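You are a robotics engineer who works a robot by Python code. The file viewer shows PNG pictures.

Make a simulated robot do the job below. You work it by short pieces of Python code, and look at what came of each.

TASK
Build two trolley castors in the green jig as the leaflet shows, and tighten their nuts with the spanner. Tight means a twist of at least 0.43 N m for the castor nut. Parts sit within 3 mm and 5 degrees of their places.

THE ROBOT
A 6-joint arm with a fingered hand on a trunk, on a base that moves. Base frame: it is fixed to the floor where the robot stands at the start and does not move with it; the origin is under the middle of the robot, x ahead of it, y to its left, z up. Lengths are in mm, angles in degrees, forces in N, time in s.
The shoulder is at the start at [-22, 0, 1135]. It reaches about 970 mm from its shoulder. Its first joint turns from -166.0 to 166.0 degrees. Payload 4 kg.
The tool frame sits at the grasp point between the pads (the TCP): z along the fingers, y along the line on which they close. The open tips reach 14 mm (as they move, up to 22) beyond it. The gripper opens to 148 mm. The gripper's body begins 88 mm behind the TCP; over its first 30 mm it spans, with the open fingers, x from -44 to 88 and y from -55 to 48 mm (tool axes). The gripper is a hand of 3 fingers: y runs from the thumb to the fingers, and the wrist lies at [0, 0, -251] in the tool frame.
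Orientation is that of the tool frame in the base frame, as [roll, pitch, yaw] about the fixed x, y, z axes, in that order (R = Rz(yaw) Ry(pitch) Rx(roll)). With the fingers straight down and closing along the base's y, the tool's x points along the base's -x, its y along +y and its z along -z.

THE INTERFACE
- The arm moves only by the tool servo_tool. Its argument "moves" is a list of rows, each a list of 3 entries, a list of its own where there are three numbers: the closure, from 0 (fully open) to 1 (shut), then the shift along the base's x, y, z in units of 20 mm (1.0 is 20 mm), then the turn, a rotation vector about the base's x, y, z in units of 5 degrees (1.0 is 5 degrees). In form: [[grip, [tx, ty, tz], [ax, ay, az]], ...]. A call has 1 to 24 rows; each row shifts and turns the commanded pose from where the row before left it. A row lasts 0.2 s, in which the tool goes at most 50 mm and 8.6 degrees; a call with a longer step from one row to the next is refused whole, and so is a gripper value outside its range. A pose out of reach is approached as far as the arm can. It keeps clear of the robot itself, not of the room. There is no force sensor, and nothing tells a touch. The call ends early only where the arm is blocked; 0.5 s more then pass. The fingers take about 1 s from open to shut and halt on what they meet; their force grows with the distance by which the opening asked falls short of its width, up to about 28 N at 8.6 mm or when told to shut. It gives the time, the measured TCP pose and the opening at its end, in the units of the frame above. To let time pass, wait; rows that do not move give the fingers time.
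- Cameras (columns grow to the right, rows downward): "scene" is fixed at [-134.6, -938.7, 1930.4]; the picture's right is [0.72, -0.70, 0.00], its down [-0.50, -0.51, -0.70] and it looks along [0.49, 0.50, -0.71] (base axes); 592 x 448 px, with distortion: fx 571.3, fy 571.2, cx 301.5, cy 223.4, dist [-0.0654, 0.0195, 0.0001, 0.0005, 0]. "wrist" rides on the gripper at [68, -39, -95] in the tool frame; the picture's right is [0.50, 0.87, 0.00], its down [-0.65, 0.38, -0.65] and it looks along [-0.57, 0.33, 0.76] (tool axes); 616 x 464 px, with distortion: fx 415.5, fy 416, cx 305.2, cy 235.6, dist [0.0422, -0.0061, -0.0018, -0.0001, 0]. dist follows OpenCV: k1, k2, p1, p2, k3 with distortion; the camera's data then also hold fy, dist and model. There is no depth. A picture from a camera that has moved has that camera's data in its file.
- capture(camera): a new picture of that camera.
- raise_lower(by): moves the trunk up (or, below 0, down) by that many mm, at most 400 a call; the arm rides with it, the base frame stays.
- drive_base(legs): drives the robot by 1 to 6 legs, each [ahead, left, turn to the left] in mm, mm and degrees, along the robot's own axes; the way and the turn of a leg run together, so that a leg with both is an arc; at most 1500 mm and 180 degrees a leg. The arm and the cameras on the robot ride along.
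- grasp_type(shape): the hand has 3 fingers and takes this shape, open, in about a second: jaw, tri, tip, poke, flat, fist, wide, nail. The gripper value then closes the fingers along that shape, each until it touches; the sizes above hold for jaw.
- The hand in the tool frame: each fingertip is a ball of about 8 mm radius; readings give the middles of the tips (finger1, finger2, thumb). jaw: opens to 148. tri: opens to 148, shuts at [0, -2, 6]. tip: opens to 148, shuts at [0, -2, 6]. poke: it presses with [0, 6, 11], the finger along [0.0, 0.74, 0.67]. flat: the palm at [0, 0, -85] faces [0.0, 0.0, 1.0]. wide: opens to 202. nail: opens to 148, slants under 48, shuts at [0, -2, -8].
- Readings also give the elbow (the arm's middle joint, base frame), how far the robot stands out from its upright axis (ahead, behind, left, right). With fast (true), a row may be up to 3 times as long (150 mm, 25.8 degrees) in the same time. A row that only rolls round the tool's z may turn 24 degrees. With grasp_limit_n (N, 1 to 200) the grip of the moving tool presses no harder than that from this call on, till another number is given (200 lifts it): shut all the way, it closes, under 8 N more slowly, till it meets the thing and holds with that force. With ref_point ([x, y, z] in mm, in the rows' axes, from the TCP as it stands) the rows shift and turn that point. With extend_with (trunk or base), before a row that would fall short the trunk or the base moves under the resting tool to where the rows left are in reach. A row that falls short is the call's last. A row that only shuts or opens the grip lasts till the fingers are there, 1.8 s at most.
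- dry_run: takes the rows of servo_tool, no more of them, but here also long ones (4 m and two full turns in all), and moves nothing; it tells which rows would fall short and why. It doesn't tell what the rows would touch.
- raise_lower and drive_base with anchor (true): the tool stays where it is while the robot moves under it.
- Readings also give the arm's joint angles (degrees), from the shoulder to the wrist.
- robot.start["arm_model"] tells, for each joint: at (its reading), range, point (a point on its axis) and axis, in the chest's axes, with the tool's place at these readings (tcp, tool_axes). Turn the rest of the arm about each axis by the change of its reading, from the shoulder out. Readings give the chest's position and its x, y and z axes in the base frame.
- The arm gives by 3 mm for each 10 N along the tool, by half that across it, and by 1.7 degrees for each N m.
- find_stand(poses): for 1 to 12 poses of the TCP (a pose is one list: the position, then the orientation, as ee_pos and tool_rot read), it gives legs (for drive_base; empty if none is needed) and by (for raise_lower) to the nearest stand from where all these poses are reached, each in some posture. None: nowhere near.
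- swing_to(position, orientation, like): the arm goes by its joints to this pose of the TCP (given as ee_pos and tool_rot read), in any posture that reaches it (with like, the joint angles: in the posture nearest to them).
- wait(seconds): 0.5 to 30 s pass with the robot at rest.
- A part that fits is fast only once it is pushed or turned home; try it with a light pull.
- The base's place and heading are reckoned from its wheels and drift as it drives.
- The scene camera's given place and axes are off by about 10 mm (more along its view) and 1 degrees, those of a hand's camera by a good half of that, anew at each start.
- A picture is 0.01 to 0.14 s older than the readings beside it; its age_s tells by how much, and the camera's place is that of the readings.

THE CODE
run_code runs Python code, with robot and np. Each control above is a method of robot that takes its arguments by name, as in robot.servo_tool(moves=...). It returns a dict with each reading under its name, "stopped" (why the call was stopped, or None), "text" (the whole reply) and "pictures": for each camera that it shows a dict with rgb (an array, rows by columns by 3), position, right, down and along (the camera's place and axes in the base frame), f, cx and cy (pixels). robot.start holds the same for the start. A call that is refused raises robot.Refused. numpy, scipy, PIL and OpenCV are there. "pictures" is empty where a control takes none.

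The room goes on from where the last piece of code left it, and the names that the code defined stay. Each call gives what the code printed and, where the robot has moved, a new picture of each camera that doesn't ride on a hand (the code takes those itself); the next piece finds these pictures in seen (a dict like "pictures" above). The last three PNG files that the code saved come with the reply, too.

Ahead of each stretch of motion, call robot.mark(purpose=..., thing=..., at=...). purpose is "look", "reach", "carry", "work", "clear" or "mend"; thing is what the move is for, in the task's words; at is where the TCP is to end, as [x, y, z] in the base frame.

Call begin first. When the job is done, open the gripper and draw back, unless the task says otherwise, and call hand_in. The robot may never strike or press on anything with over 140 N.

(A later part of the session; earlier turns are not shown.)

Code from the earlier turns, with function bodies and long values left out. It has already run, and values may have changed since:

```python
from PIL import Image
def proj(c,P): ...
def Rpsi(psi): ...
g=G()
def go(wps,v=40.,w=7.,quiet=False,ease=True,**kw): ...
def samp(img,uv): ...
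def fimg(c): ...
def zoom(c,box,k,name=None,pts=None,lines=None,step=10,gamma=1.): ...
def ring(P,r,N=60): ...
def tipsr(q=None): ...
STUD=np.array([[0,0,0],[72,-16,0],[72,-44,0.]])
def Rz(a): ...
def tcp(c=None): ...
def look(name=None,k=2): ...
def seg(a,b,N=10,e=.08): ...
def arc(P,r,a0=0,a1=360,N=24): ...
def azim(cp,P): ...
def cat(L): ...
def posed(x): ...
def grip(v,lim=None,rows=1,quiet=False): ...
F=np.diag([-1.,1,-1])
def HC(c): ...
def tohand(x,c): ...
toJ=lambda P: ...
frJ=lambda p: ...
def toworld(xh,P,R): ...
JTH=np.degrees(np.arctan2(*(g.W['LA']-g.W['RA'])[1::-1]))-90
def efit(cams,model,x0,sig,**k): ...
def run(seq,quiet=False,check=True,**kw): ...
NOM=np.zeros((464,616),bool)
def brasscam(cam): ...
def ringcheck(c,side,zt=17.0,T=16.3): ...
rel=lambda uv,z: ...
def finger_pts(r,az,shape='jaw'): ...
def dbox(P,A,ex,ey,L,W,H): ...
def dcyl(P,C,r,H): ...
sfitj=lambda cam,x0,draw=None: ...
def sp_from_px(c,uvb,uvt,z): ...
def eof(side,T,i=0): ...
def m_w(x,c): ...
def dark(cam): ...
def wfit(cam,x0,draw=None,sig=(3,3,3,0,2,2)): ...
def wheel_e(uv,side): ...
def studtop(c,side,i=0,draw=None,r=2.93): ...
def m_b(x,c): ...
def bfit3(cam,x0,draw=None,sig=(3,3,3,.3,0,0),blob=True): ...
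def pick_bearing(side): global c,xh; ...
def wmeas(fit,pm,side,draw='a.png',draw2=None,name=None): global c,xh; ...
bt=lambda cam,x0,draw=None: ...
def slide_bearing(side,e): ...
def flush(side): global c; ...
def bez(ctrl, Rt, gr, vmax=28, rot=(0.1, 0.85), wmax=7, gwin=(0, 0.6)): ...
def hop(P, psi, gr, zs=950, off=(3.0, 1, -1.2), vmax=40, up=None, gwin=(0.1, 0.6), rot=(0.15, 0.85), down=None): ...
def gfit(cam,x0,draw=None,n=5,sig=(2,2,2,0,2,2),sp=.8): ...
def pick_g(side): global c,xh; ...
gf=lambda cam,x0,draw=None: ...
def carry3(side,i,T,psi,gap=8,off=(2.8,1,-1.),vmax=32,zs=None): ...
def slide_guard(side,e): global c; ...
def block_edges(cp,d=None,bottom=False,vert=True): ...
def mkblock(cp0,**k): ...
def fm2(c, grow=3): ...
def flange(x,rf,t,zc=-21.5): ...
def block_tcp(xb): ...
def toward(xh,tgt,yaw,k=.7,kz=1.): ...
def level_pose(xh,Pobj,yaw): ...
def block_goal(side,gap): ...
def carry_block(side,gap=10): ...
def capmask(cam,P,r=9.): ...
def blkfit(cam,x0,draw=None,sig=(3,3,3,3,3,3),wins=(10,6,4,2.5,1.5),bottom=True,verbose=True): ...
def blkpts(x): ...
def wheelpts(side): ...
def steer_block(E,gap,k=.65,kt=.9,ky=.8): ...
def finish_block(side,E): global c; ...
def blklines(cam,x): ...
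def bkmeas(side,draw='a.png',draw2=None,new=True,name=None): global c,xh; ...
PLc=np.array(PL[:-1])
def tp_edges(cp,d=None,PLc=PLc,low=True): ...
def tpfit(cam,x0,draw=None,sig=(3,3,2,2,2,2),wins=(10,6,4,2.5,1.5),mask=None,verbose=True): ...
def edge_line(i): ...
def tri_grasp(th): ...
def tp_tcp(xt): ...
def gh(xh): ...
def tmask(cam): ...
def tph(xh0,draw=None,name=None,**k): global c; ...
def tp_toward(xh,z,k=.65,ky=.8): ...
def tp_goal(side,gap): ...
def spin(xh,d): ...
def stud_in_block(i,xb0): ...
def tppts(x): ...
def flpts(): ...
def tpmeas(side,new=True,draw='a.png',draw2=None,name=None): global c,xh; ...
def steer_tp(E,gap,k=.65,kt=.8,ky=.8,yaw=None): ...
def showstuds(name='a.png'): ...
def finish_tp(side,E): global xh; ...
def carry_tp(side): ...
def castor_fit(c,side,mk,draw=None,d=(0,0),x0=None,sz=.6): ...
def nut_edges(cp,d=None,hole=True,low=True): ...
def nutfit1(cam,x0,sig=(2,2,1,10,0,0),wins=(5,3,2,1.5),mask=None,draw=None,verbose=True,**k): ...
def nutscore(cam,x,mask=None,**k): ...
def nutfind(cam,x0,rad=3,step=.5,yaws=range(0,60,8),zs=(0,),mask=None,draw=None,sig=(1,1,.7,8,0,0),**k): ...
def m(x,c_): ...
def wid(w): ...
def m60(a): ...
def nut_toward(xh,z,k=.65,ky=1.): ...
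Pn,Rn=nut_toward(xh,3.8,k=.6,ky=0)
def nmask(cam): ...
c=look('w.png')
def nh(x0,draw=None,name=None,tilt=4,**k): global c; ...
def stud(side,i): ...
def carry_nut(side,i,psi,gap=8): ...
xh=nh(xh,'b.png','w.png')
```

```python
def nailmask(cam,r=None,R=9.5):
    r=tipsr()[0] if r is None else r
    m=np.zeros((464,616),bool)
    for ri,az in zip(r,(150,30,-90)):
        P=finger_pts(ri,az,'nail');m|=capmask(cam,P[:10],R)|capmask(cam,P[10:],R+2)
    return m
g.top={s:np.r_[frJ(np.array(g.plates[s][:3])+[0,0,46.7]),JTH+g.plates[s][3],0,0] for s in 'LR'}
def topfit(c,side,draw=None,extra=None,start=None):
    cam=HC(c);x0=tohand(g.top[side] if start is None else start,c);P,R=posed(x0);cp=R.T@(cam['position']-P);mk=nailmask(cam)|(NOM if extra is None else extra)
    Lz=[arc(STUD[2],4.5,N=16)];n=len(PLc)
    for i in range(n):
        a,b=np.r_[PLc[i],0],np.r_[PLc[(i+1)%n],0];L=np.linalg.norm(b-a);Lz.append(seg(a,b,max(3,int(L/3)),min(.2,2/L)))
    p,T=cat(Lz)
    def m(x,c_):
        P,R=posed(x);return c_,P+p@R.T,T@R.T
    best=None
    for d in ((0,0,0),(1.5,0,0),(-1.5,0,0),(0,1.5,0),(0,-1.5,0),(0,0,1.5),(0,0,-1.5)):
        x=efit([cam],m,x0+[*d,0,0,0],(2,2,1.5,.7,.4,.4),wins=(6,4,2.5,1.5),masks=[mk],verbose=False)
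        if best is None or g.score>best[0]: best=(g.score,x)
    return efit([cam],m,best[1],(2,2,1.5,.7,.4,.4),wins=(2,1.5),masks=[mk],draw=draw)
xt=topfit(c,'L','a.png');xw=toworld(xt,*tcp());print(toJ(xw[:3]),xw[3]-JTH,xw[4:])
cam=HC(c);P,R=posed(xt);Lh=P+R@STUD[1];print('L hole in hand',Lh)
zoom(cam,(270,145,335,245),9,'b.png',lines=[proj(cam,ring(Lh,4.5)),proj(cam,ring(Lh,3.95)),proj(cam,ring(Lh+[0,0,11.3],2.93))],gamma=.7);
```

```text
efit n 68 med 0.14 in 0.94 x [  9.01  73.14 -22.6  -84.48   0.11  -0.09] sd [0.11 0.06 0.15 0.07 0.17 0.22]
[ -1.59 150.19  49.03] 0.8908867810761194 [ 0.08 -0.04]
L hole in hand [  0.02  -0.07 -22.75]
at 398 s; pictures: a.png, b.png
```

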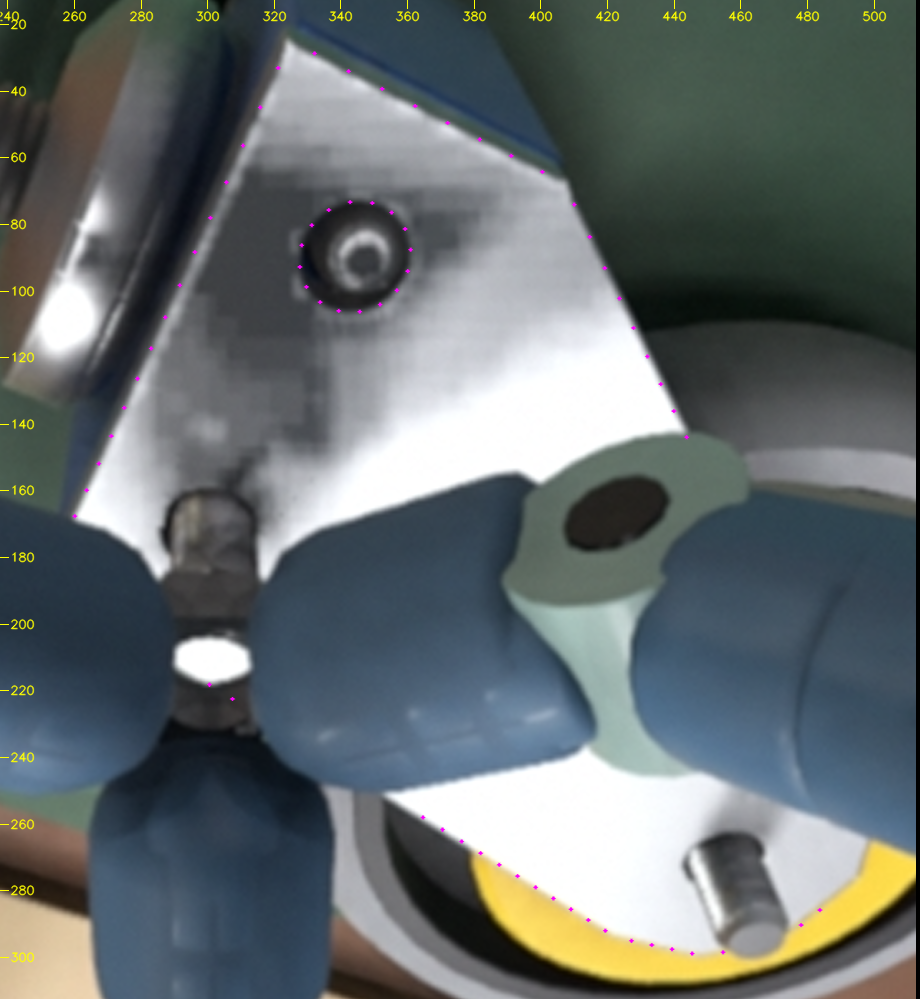

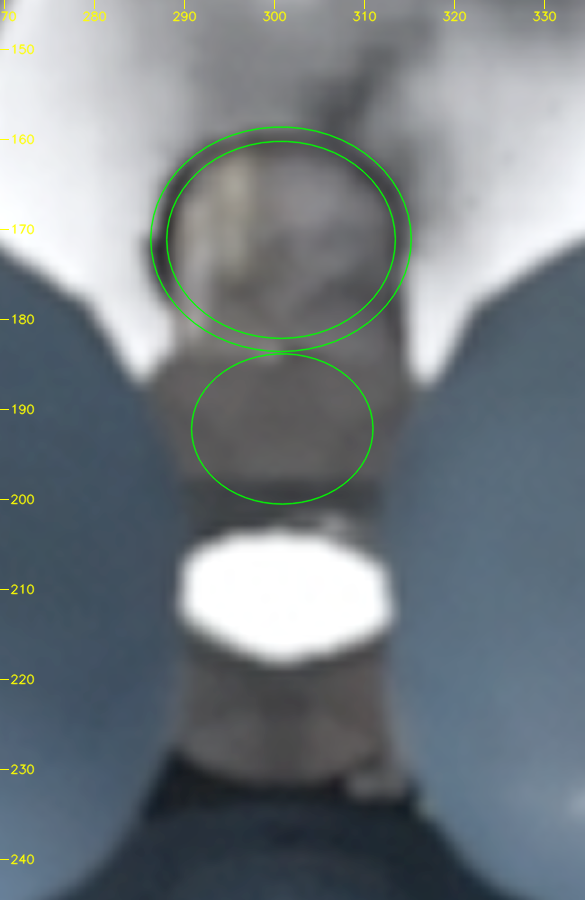

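```python
EC=np.array([np.cos(np.pi/6),.5,0]);EL=np.array([-.5,np.cos(np.pi/6),0])   # along the view, and across it (hand frame)
def dH(d): return (g.R@F)@np.array(d,float)
def studh(side,i,draw=None,name=None,new=True):
    global c,xt
    if new: c=look(name)
    xt=topfit(c,side,draw);P,R=posed(xt);S=P+R@STUD[i];xw=toworld(xt,*tcp())
    print('top plate',toJ(xw[:3]),round(xw[3]-JTH,2),xw[4:],'hole in hand: along %.2f across %.2f z %.2f'%(S@EC,S@EL,S[2]));return S
def shownut(S,N=None,name='b.png',box=(265,145,340,250),gamma=.7):
    cam=HC(c);L=[proj(cam,ring(S,4.5)),(proj(cam,ring(S+[0,0,11.3],2.93)),(255,255,0))]
    if N is not None:
        P,R=posed(N);a=np.radians(np.arange(7)*60-30);V=np.c_[7.505*np.cos(a),7.505*np.sin(a),0*a]
        L+=[(proj(cam,P+q@R.T),(255,0,255)) for q in (V,V-[0,0,6.5],ring([0,0,0],4.25))]
    zoom(cam,box,9,name,lines=L,gamma=gamma)
go([(g.P+dH(EC*1.0+[0,0,-5.5]),g.R,g.grip)],v=3,ease=False)
S=studh('L',1);N=np.r_[-1.4*EC+[0,0,2.7],30,0,0];shownut(S,N)
```

```text
t 398.9 pos [608.8, -138.5, 936.8] psi 63.8 err [-1.02  1.49 -1.53] [ 0.05 -0.13 -0.2 ] w 8.3 stop None q [-13.9, 15.5, 0.0, 127.4, -3.3, 30.3, -158.5]
pic 231 tcp [ 610.81 -139.97  937.32] off [ 1.    0.02 -1.01] rot [-0.05 -0.12 -0.12] tips [12.94 10.51 13.3 ] [-8.3 -8.4 -8.1]
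efit n 68 med 0.17 in 0.96 x [  8.62  72.19 -18.28 -84.46  -0.29  -0.5 ] sd [0.1  0.06 0.1  0.06 0.14 0.22]
top plate [ -0.63 149.82  50.2 ] 0.83 [ 0.27 -0.6 ] hole in hand: along -0.81 across -0.70 z -17.99
at 399 s; pictures: scene, b.png
```

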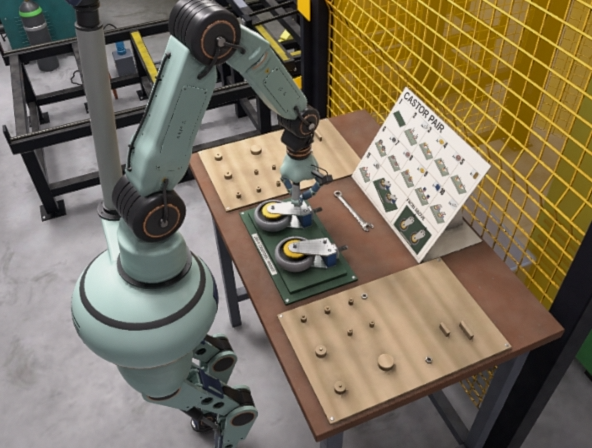

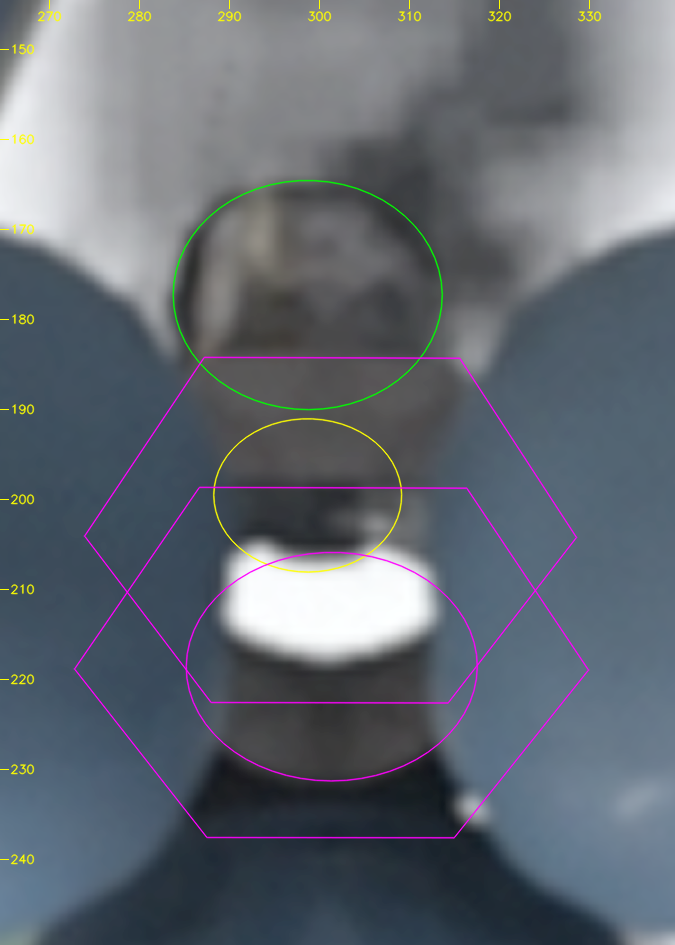

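```python
P1=g.P+dH(EC*.3-EL*.45)
run([(P1+[0,0,-z],g.R,g.grip) for z in (1,2.6,4,5.2)])
S=studh('L',1);shownut(S,N)
```

```text
t 400.1 pos [609.2, -138.5, 931.9] psi 63.8 err [-1.04  1.16 -1.23] [ 0.09 -0.04 -0.2 ] w 8.8 stop None q [-14.0, 16.3, 0.0, 127.5, -3.4, 29.4, -158.3]
pic 232 tcp [ 610.31 -138.89  930.24] off [ 0.06  0.77 -2.89] rot [-0.19 -0.12 -0.11] tips [12.02  9.49 13.3 ] [-9.2 -9.5 -8.1]
efit n 67 med 0.19 in 0.96 x [  7.98  71.71 -12.74 -84.37  -0.28  -0.47] sd [0.1  0.06 0.1  0.07 0.14 0.22]
top plate [ -1.06 149.92  48.57] 0.94 [ 0.11 -0.58] hole in hand: along -1.51 across -0.88 z -12.45
at 400 s; pictures: scene, b.png
```

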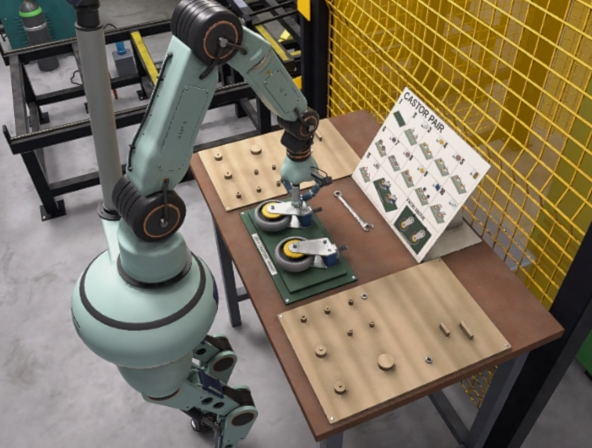

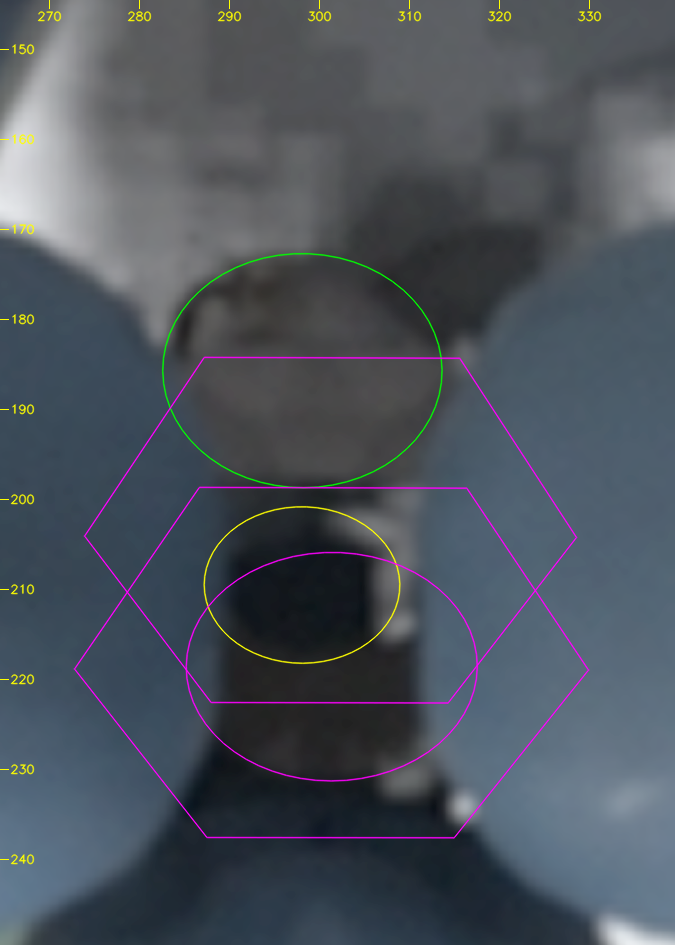

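```python
def roll(total,d0=(0,0,0),d1=(0,0,0),gr=None,gr1=None):
    # first and last row may also shift; the rows between only roll
    s=np.sign(total);n=int(np.ceil((abs(total)-16)/23.9));st=[8]+[(abs(total)-16)/n]*n+[8];a=np.cumsum(st)*s;gr=g.grip if gr is None else gr
    P1=g.P+d0;return [(P1+(np.array(d1) if k==len(a)-1 else 0),Rz(x)@g.R,gr1 if (gr1 is not None and k==len(a)-1) else gr) for k,x in enumerate(a)]
robot.mark(purpose='work',thing='nut (left castor, rear stud)',at=[float(v) for v in stud('L',1)])
run(roll(-300,dH(-1.0*EC-.55*EL+[0,0,-.7]),[0,0,-.5]));print(g.last['fingertips'])
S=studh('L',1,'a.png');shownut(S,np.r_[S[:2],2.7,30,0,0])
```

```text
t 403.5 pos [610.2, -141.7, 930.6] psi 123.8 err [-0.66 -1.08 -1.33] [-0.28  0.05 -0.2 ] w 4.3 stop None q [-14.0, 16.7, 0.0, 127.2, -4.0, 29.4, 142.3]
[[7.0, 3.1, -9.7], [-5.8, 3.8, -10.5], [-0.4, -9.0, -9.4]]
pic 233 tcp [ 612.8  -140.43  929.85] off [ 1.93  0.19 -2.08] rot [-0.3   0.02 -0.23] tips [7.66 6.93 9.01] [ -9.7 -10.5  -9.4]
efit n 49 med 0.12 in 0.98 x [  64.86   27.43   -8.65 -145.36   -0.93   -0.07] sd [0.19 0.1  0.13 0.07 0.25 0.15]
top plate [  3.69 150.07  52.34] -0.19 [ 0.27 -0.71] hole in hand: along -3.17 across 1.46 z -8.28
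at 403 s; pictures: scene, a.png, b.png
```

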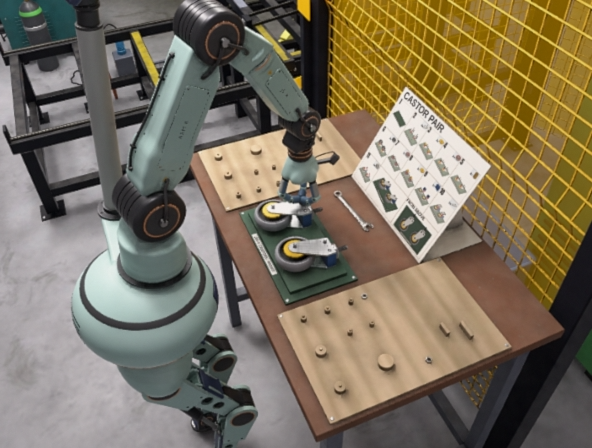

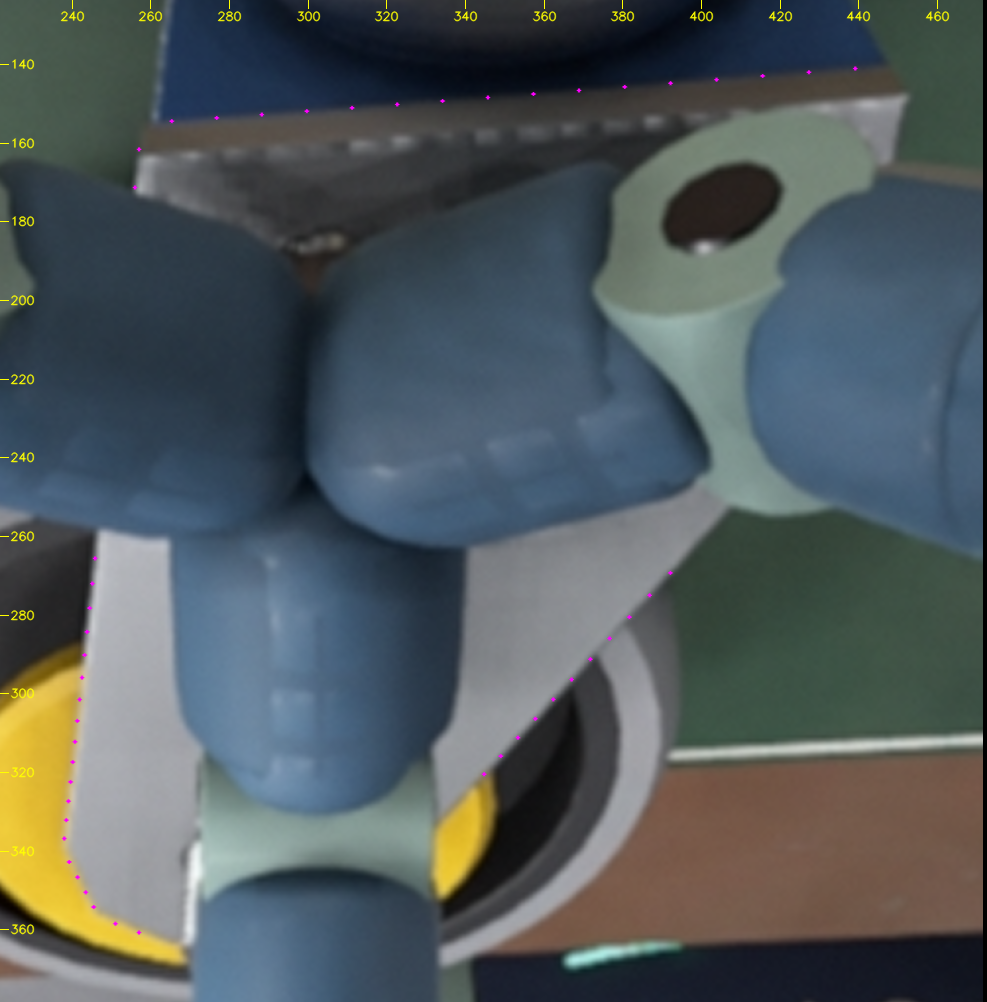

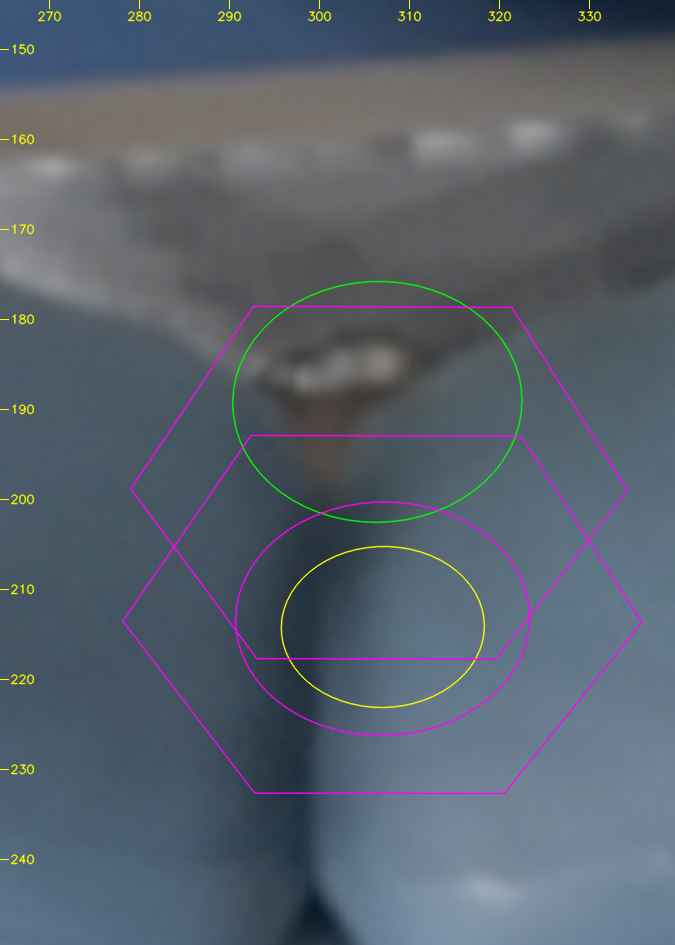

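```python
grip(wid(24),10)
c=look('w.png');zoom(c,(255,145,350,260),9,'b.png',gamma=.7);
```

```text
t 404.2 pos [610.1, -141.6, 930.3] psi 123.9 err [-0.76 -0.98 -1.63] [-0.44 -0.06 -0.1 ] w 25.5 stop None q [-14.0, 16.7, 0.0, 127.2, -4.1, 29.3, 142.3]
pic 234 tcp [ 612.71 -140.32  929.57] off [ 1.84  0.29 -2.36] rot [-0.34 -0.02 -0.13] tips [20.26 23.75 20.5 ] [-8.1 -8.1 -7.6]
at 404 s; pictures: scene, w.png, b.png
```

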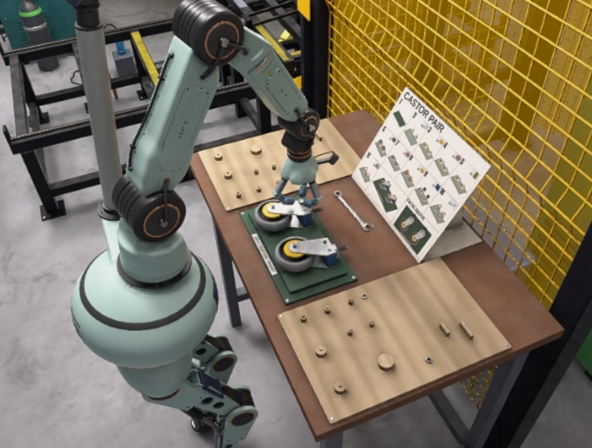

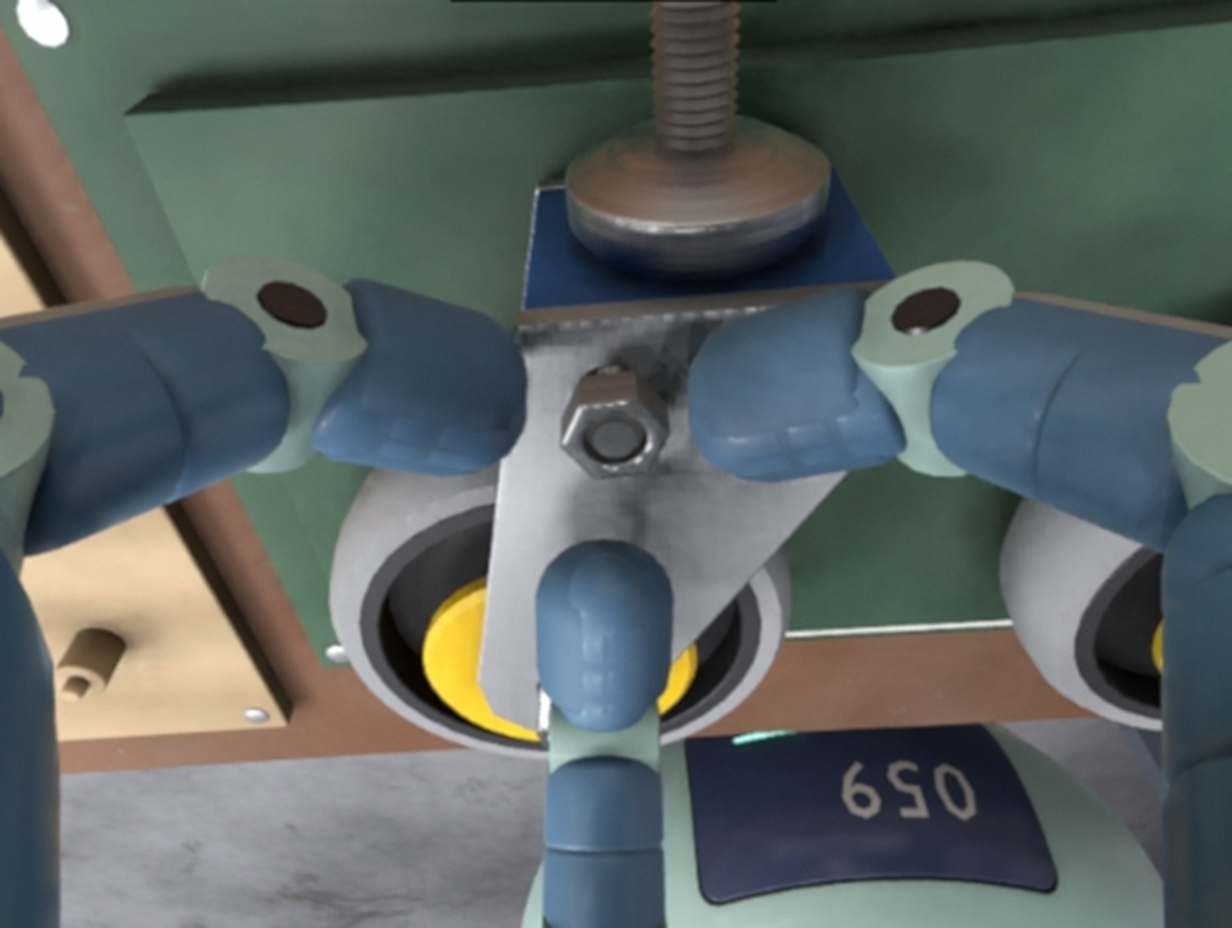

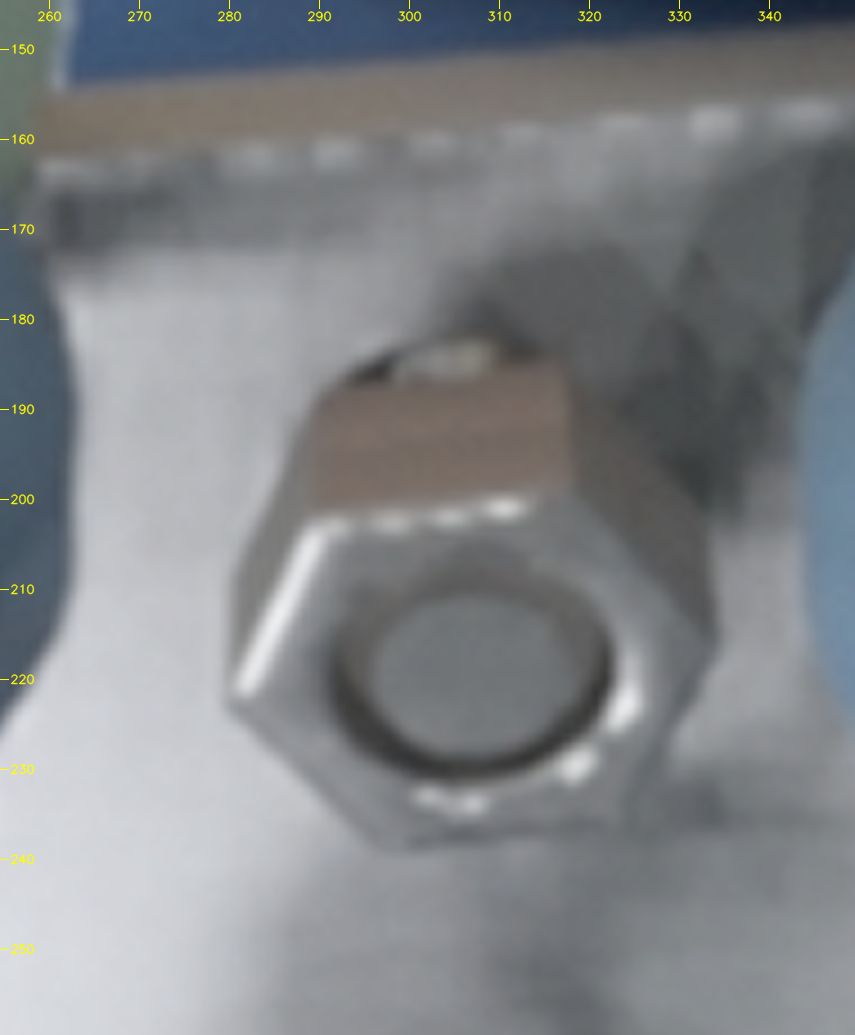

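```python
def topfit(c,side,draw=None,extra=None,start=None):
    cam=HC(c);x0=tohand(g.top[side] if start is None else start,c);P,R=posed(x0);cp=R.T@(cam['position']-P);mk=nailmask(cam)|(NOM if extra is None else extra)
    Lz=[arc(STUD[2],4.5,N=16)];n=len(PLc)
    for i in range(n):
        a,b=np.r_[PLc[i],0],np.r_[PLc[(i+1)%n],0];L=np.linalg.norm(b-a);t=(b-a)/L;nn=np.array([t[1],-t[0],0]);N=max(3,int(L/3));e=min(.2,2/L);Lz.append(seg(a,b,N,e))
        if (cp-a)@nn>25: Lz.append(seg(a-[0,0,4],b-[0,0,4],N,e))
    p,T=cat(Lz)
    def m(x,c_):
        P,R=posed(x);return c_,P+p@R.T,T@R.T
    best=None
    for d in ((0,0,0),(1.5,0,0),(-1.5,0,0),(0,1.5,0),(0,-1.5,0),(0,0,1.5),(0,0,-1.5)):
        x=efit([cam],m,x0+[*d,0,0,0],(2,2,1.5,.7,.4,.4),wins=(5,3,2,1.5),masks=[mk],verbose=False)
        if best is None or g.score>best[0]: best=(g.score,x)
    return efit([cam],m,best[1],(2,2,1.5,.7,.4,.4),wins=(2,1.5),masks=[mk],draw=draw,verbose=False)
g.top['L']=np.r_[frJ([-.3,149.8,49.8]),JTH+.7,0,0]
def nuton(side,i,h0,draw='b.png',drawp=None,name=None,new=True,yaws=range(0,60,6),hs=(-1.5,0,1.5)):
    # nut on its stud: search height and turn, with its axis held near the plate's hole
    global xh
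    S=studh(side,i,drawp,name,new);cam=HC(c);mk=nmask(cam);best=None
    for dh in hs:
        x=nutfind(cam,np.r_[S+[0,0,h0+6.5+dh],0,0,0],rad=.6,step=.3,yaws=yaws,sig=(.3,.3,.8,8,0,0),mask=mk) if False else None
    C=[]
    for dh in np.arange(-2.5,2.6,.4):
        for ya in yaws:
            for dl in (-.5,0,.5):
                x=np.r_[S+dl*EL+[0,0,h0+6.5+dh],ya,0,0];C.append((nutscore(cam,x,mk),x))
    C.sort(key=lambda t:-t[0]);R_=[]
    for s,x in C[:4]:
        x=nutfit1(cam,x,(.25,.25,1,8,0,0),(3,2,1.5),mk,verbose=False);R_.append((nutscore(cam,x,mk),x))
    s,x=max(R_,key=lambda t:t[0]);xh=nutfit1(cam,x,(.25,.25,1,8,0,0),(2,1.5),mk,draw,verbose=False)
    h=xh[2]-6.5-S[2];print('nut in hand: along %.2f across %.2f z %.2f yaw %.1f | gap to plate %.2f | world yaw %.1f | score %.2f'%(xh[:3]@EC,xh[:3]@EL,xh[2],xh[3],h,toworld(xh,*tcp())[3]%60,s));return h
h=nuton('L',1,4.5,drawp='a.png',new=False)
```

```text
top plate [  1.   150.36  51.19] 0.24 [ 0.05 -0.77] hole in hand: along -0.65 across 0.90 z -8.92
nut in hand: along 0.04 across 1.49 z 1.38 yaw 38.9 | gap to plate 3.80 | world yaw 42.8 | score 6.33
at 404 s; pictures: a.png, b.png
```

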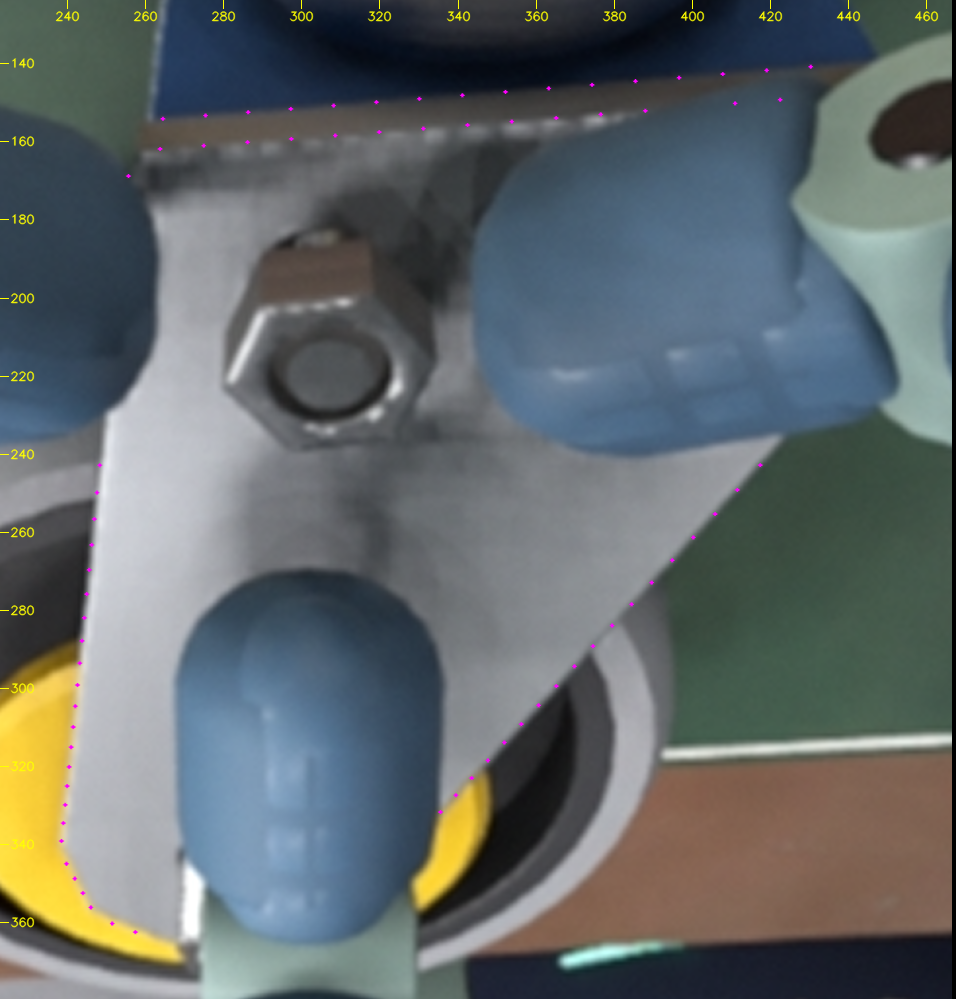

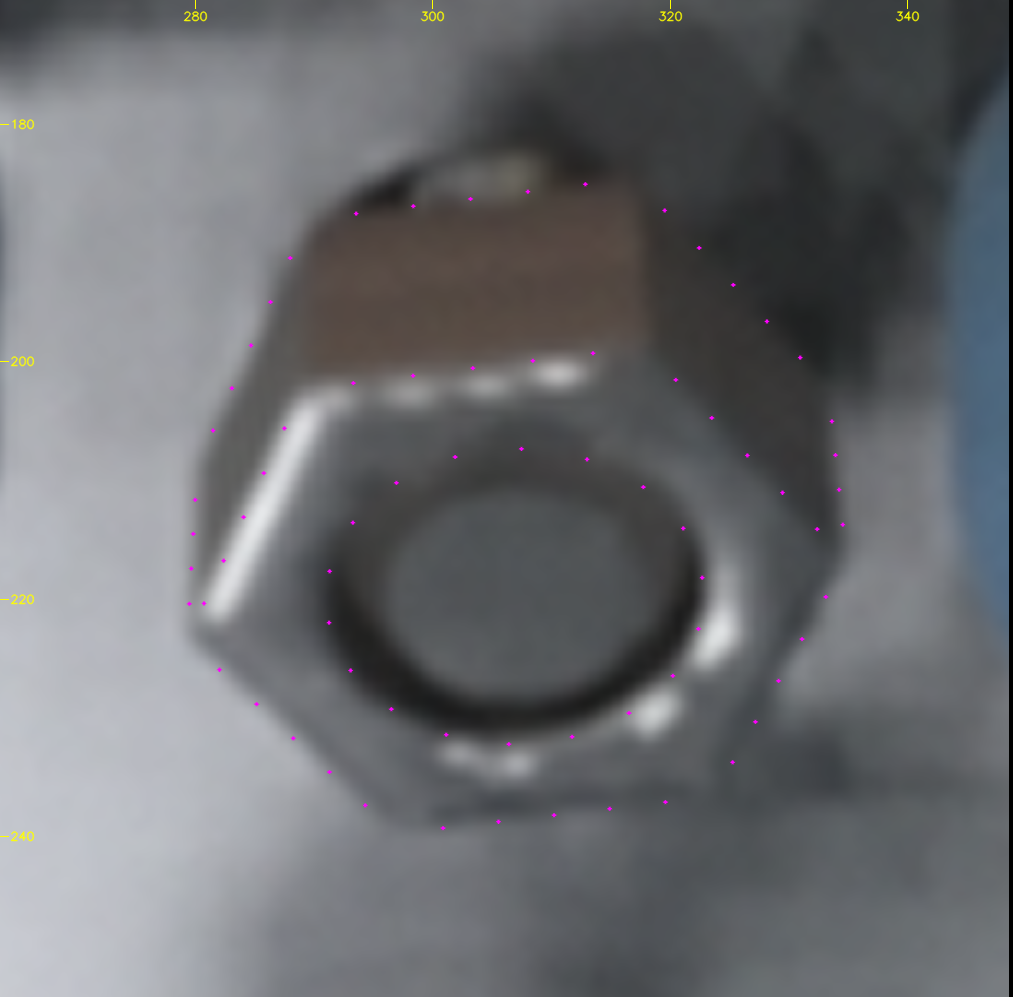

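```python
seq=roll(300+m60(xh[3]-30),dH(np.r_[xh[:2]*.7,-2.5]),[0,0,-4],gr=wid(23));run(seq)
h=nuton('L',1,4.3,drawp='a.png')
```

```text
t 407.7 pos [609.8, -141.8, 925.7] psi 72.7 err [-0.58 -0.26  0.27] [ 0.29 -0.09 -0.21] w 23.5 stop None q [-13.5, 17.2, 0.0, 127.5, -2.8, 28.6, -168.1]
pic 235 tcp [ 611.87 -140.54  924.21] off [ 1.5   1.   -1.21] rot [ 0.38  0.01 -0.32] tips [19.18 19.77 19.1 ] [-8.3 -8.9 -7.9]
top plate [  0.49 151.02  50.56] 0.45 [ 0.43 -0.53] hole in hand: along -0.14 across -0.94 z -4.72
nut in hand: along 0.17 across -0.51 z 5.55 yaw 28.4 | gap to plate 3.77 | world yaw 41.0 | score 7.00
at 408 s; pictures: scene, a.png, b.png
```

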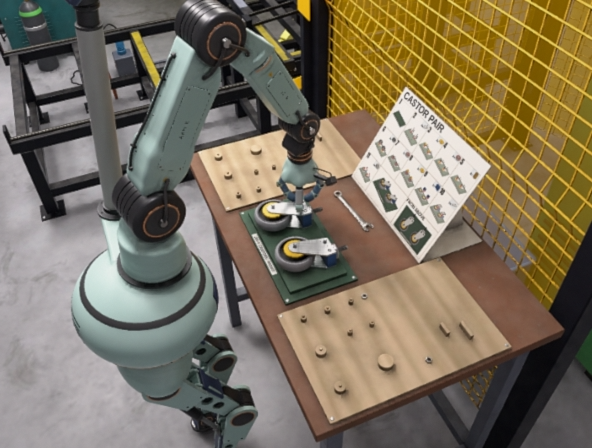

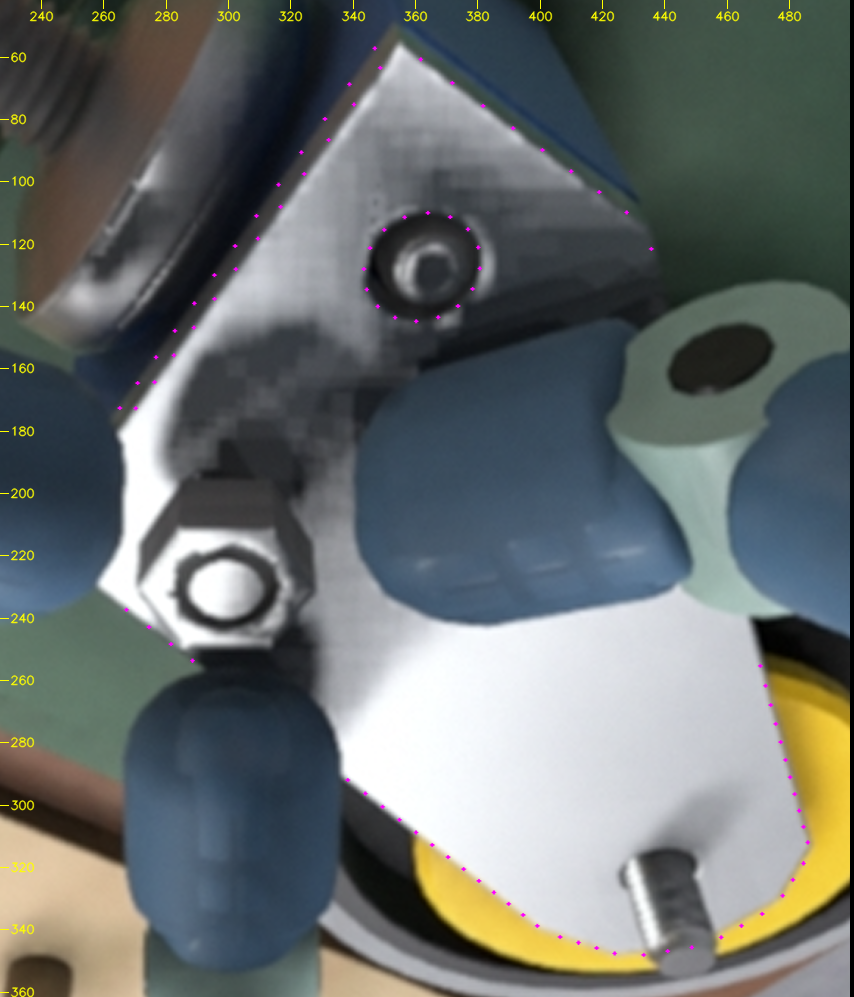

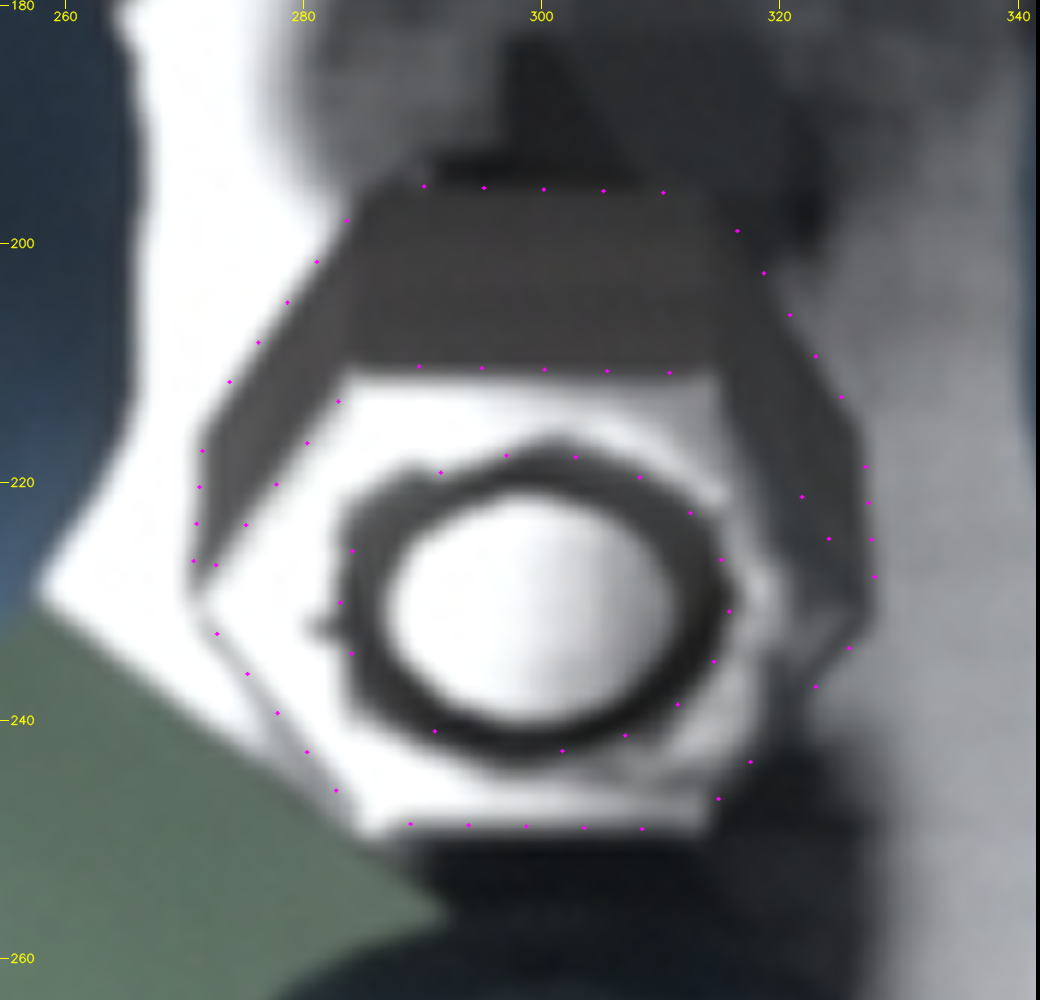

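```python
P1=g.P+[0,0,-2.6]
run([(P1,g.R,wid(17)),(P1,g.R,wid(5))],grasp_limit_n=8);print(g.last['fingertips'])
run(roll(-300));print(g.last['fingertips']);c=look();zoom(c,(255,160,350,275),8,'w.png',gamma=.7)
grip(wid(22));h=nuton('L',1,2.8)
```

```text
t 409.1 pos [609.2, -141.6, 922.4] psi 72.5 err [-1.18 -0.06 -0.43] [ 0.22  0.04 -0.41] w 12.9 stop None q [-13.3, 17.7, 0.0, 127.5, -2.8, 28.1, -168.0]
[[9.7, 5.5, -10.3], [-11.2, 6.5, -9.4], [-0.4, -13.8, -9.4]]
t 412.5 pos [608.7, -141.2, 921.0] psi 132.4 err [-1.68  0.34 -1.83] [ 0.07  0.07 -0.51] w 11.3 stop None q [-13.6, 17.8, 0.0, 127.6, -3.4, 27.9, 132.8]
[[11.3, 5.8, -9.5], [-10.2, 6.3, -9.1], [0.0, -13.1, -9.7]]
pic 236 tcp [ 611.36 -140.31  920.44] off [ 0.98  1.23 -2.39] rot [ 0.06 -0.07 -0.51] tips [12.7  11.99 13.1 ] [-9.5 -9.1 -9.7]
t 413.7 pos [609.0, -141.9, 920.5] psi 132.7 err [-1.38 -0.36 -2.33] [ 0.14 -0.01 -0.21] w 21.3 stop None q [-13.7, 17.8, 0.0, 127.6, -3.5, 27.9, 132.7]
pic 237 tcp [ 610.38 -141.21  920.19] off [ 0.    0.33 -2.64] rot [ 0.17  0.02 -0.15] tips [18.7  19.36 18.9 ] [-8.  -8.8 -8.5]
top plate [ -0.37 149.76  50.4 ] 0.25 [-0.24 -0.43] hole in hand: along -1.08 across -0.01 z -0.48
nut in hand: along -0.74 across 0.59 z 9.60 yaw 32.9 | gap to plate 3.59 | world yaw 45.7 | score 5.93
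at 414 s; pictures: scene, w.png, b.png
```

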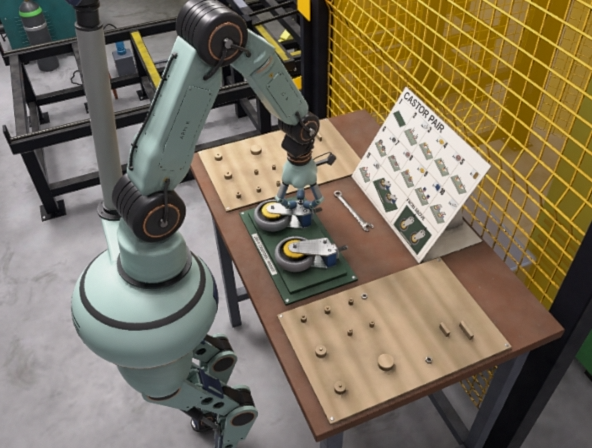

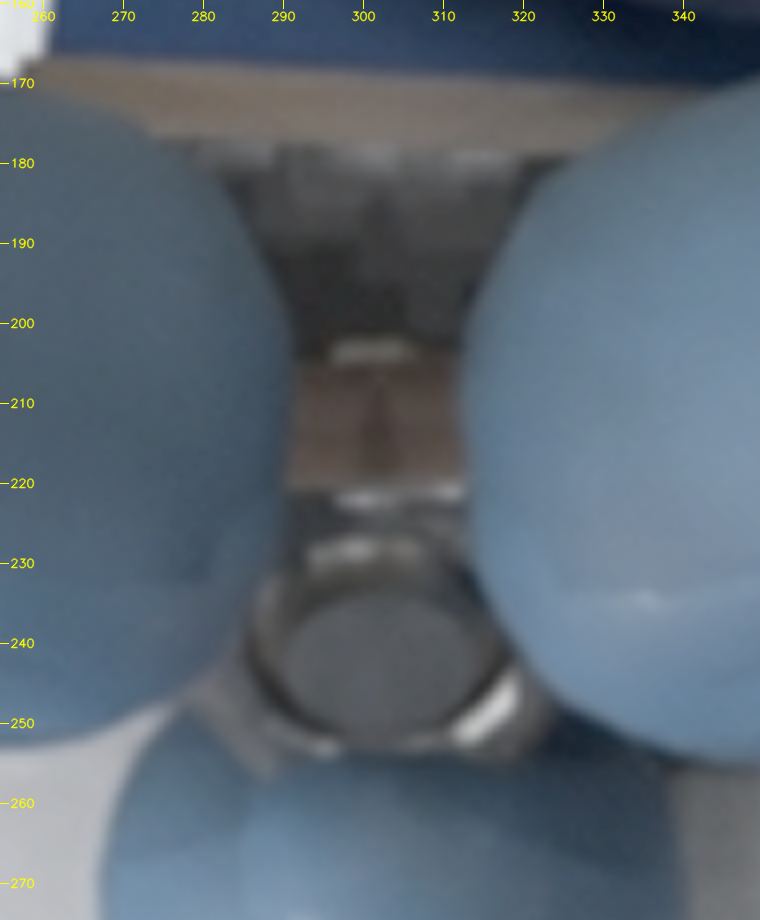

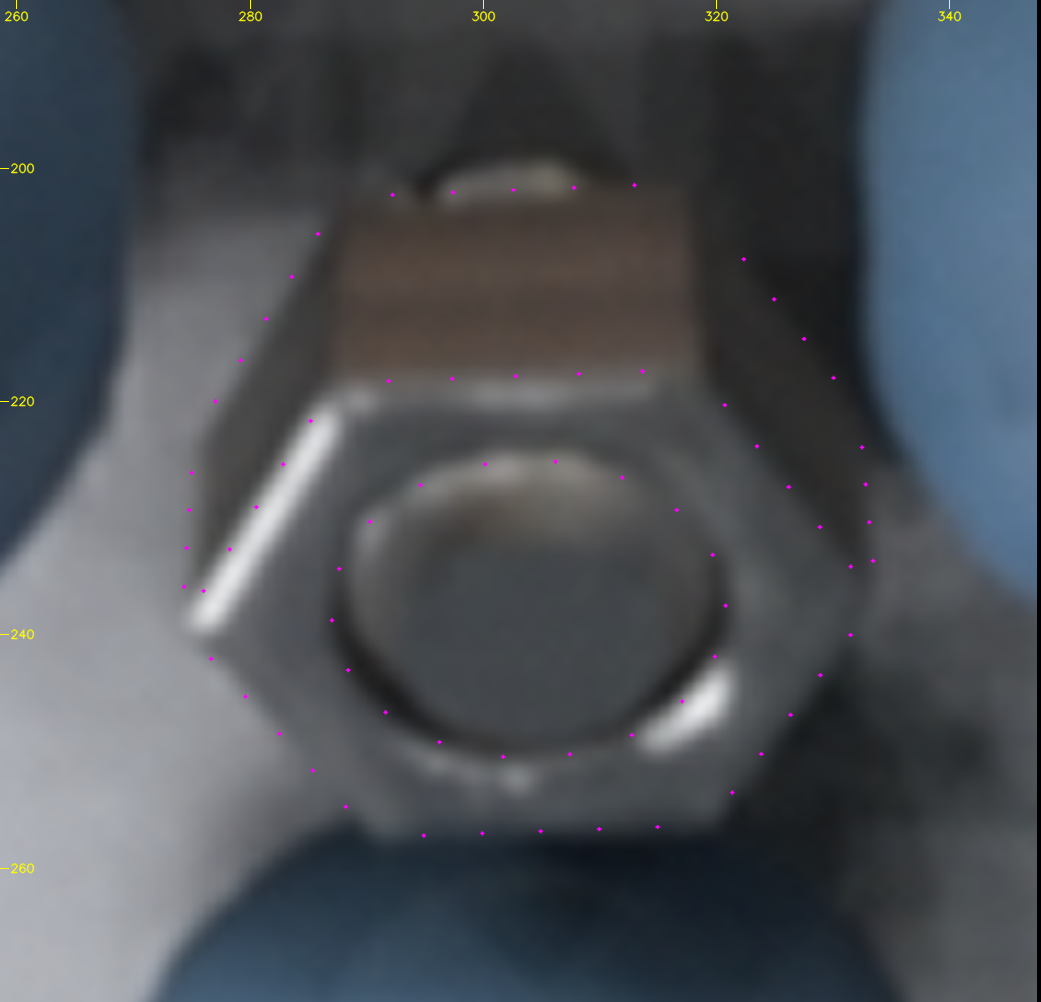

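```python
def protr(xh,p0=None,draw=None):
    cam=HC(c);P,R=posed(xh);a=azim(cam['position'],P);ps=np.arange(-2.5,7,.1);sc=[]
    for p in ps:
        q,T=arc(P+[0,0,p],2.9,N=36);q2,_=arc(P+[0,0,p],2.45,N=36);q3,_=arc(P+[0,0,p],3.3,N=36);f=fimg(cam)
        i2=samp(f,proj(cam,q2));i3=samp(f,proj(cam,q3));ci=samp(f,proj(cam,P+[0,0,p]))
        sc.append(np.sqrt(np.linalg.norm(i2-i3,axis=1)).mean()-.7*np.sqrt(np.linalg.norm(i2-np.median(i2,axis=0),axis=1)).mean())
    sc=np.array(sc)-(0 if p0 is None else .15*(ps-p0)**2);p=ps[np.argmax(sc)];print('stud above nut %.1f'%p)
    if draw:
        aa=np.radians(np.arange(7)*60-30);V=np.c_[7.505*np.cos(aa),7.505*np.sin(aa),0*aa];uv=proj(cam,P)[0]
        im=zoom(cam,(uv[0]-40,uv[1]-45,uv[0]+40,uv[1]+35),7,pts=np.vstack([proj(cam,arc(P+[0,0,p],2.9,N=12)[0]),proj(cam,P+V@R.T)]),gamma=.7)[:550,:550];g.ims.append(im)
    return p
def flushims(name='b.png'):
    if g.ims: Image.fromarray(np.vstack([np.hstack((g.ims+[g.ims[0]*0]*3)[k:k+3]) for k in range(0,len(g.ims),3)])).save(name)
    g.ims=[]
g.ims=[];p=protr(xh,1,True)
def stroke(side,i,p,turn=300,ztop=None,lim=8):
    # wind back, take the flats, turn, let go, measure
    global h
    ztop=min(9.3-p,8.3) if ztop is None else ztop;back=m60(xh[3]-30);j7=g.last['joint angles'][6]
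    while j7-(back+60)>-169.5 and back<turn-30: back+=60
    dz=xh[2]-ztop;run(roll(back,dH(np.r_[xh[:2]*.5,max(dz,0)+.8]),[0,0,min(dz,0)-.8],gr=wid(22)),quiet=True)
    grip(wid(5),lim,quiet=True);w0=g.last['width'];run(roll(-turn),quiet=True);w1=g.last['width'];print('back %.0f'%back,'widths',w0,w1,'tips',*tipsr(),'j7',g.last['joint angles'][6])
    grip(wid(22),quiet=True);h=nuton(side,i,max(4.6-p-turn/288,0),draw=None);return protr(xh,p+turn/288*.8,True)
p=stroke('L',1,p+1-1);p=stroke('L',1,p);flushims()
```

```text
stud above nut 1.5
Traceback (most recent call last):
  File "code253", line 24, in <module>
    p=stroke('L',1,p+1-1);p=stroke('L',1,p);flushims()
  File "code253", line 22, in stroke
    grip(wid(5),lim,quiet=True);w0=g.last['width'];run(roll(-turn),quiet=True);w1=g.last['width'];print('back %.0f'%back,'widths',w0,w1,'tips',*tipsr(),'j7',g.last['joint angles'][6])
                                                   ~~~^^^^^^^^^^^^^^^^^^^^^^^^
  File "code85", line 10, in run
    if not tx.startswith('every row is in reach'): raise RuntimeError(tx)
                                                   ^^^^^^^^^^^^^^^^^^^^^^
RuntimeError: would fall short: row 13, 14 (row 13: joint 6 at its end (1 is at the shoulder); short by 1.0 mm and 8.0 degrees; another posture of the arm reaches the last pose; with extend_with the robot looks for a place from which the rows are in reach)
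fingertips at the last pose, as now bent (base frame): [[602.0, -151.0, 932.0], [607.0, -130.0, 932.0], [622.0, -145.0, 933.0]]
at 418 s; pictures: scene
```

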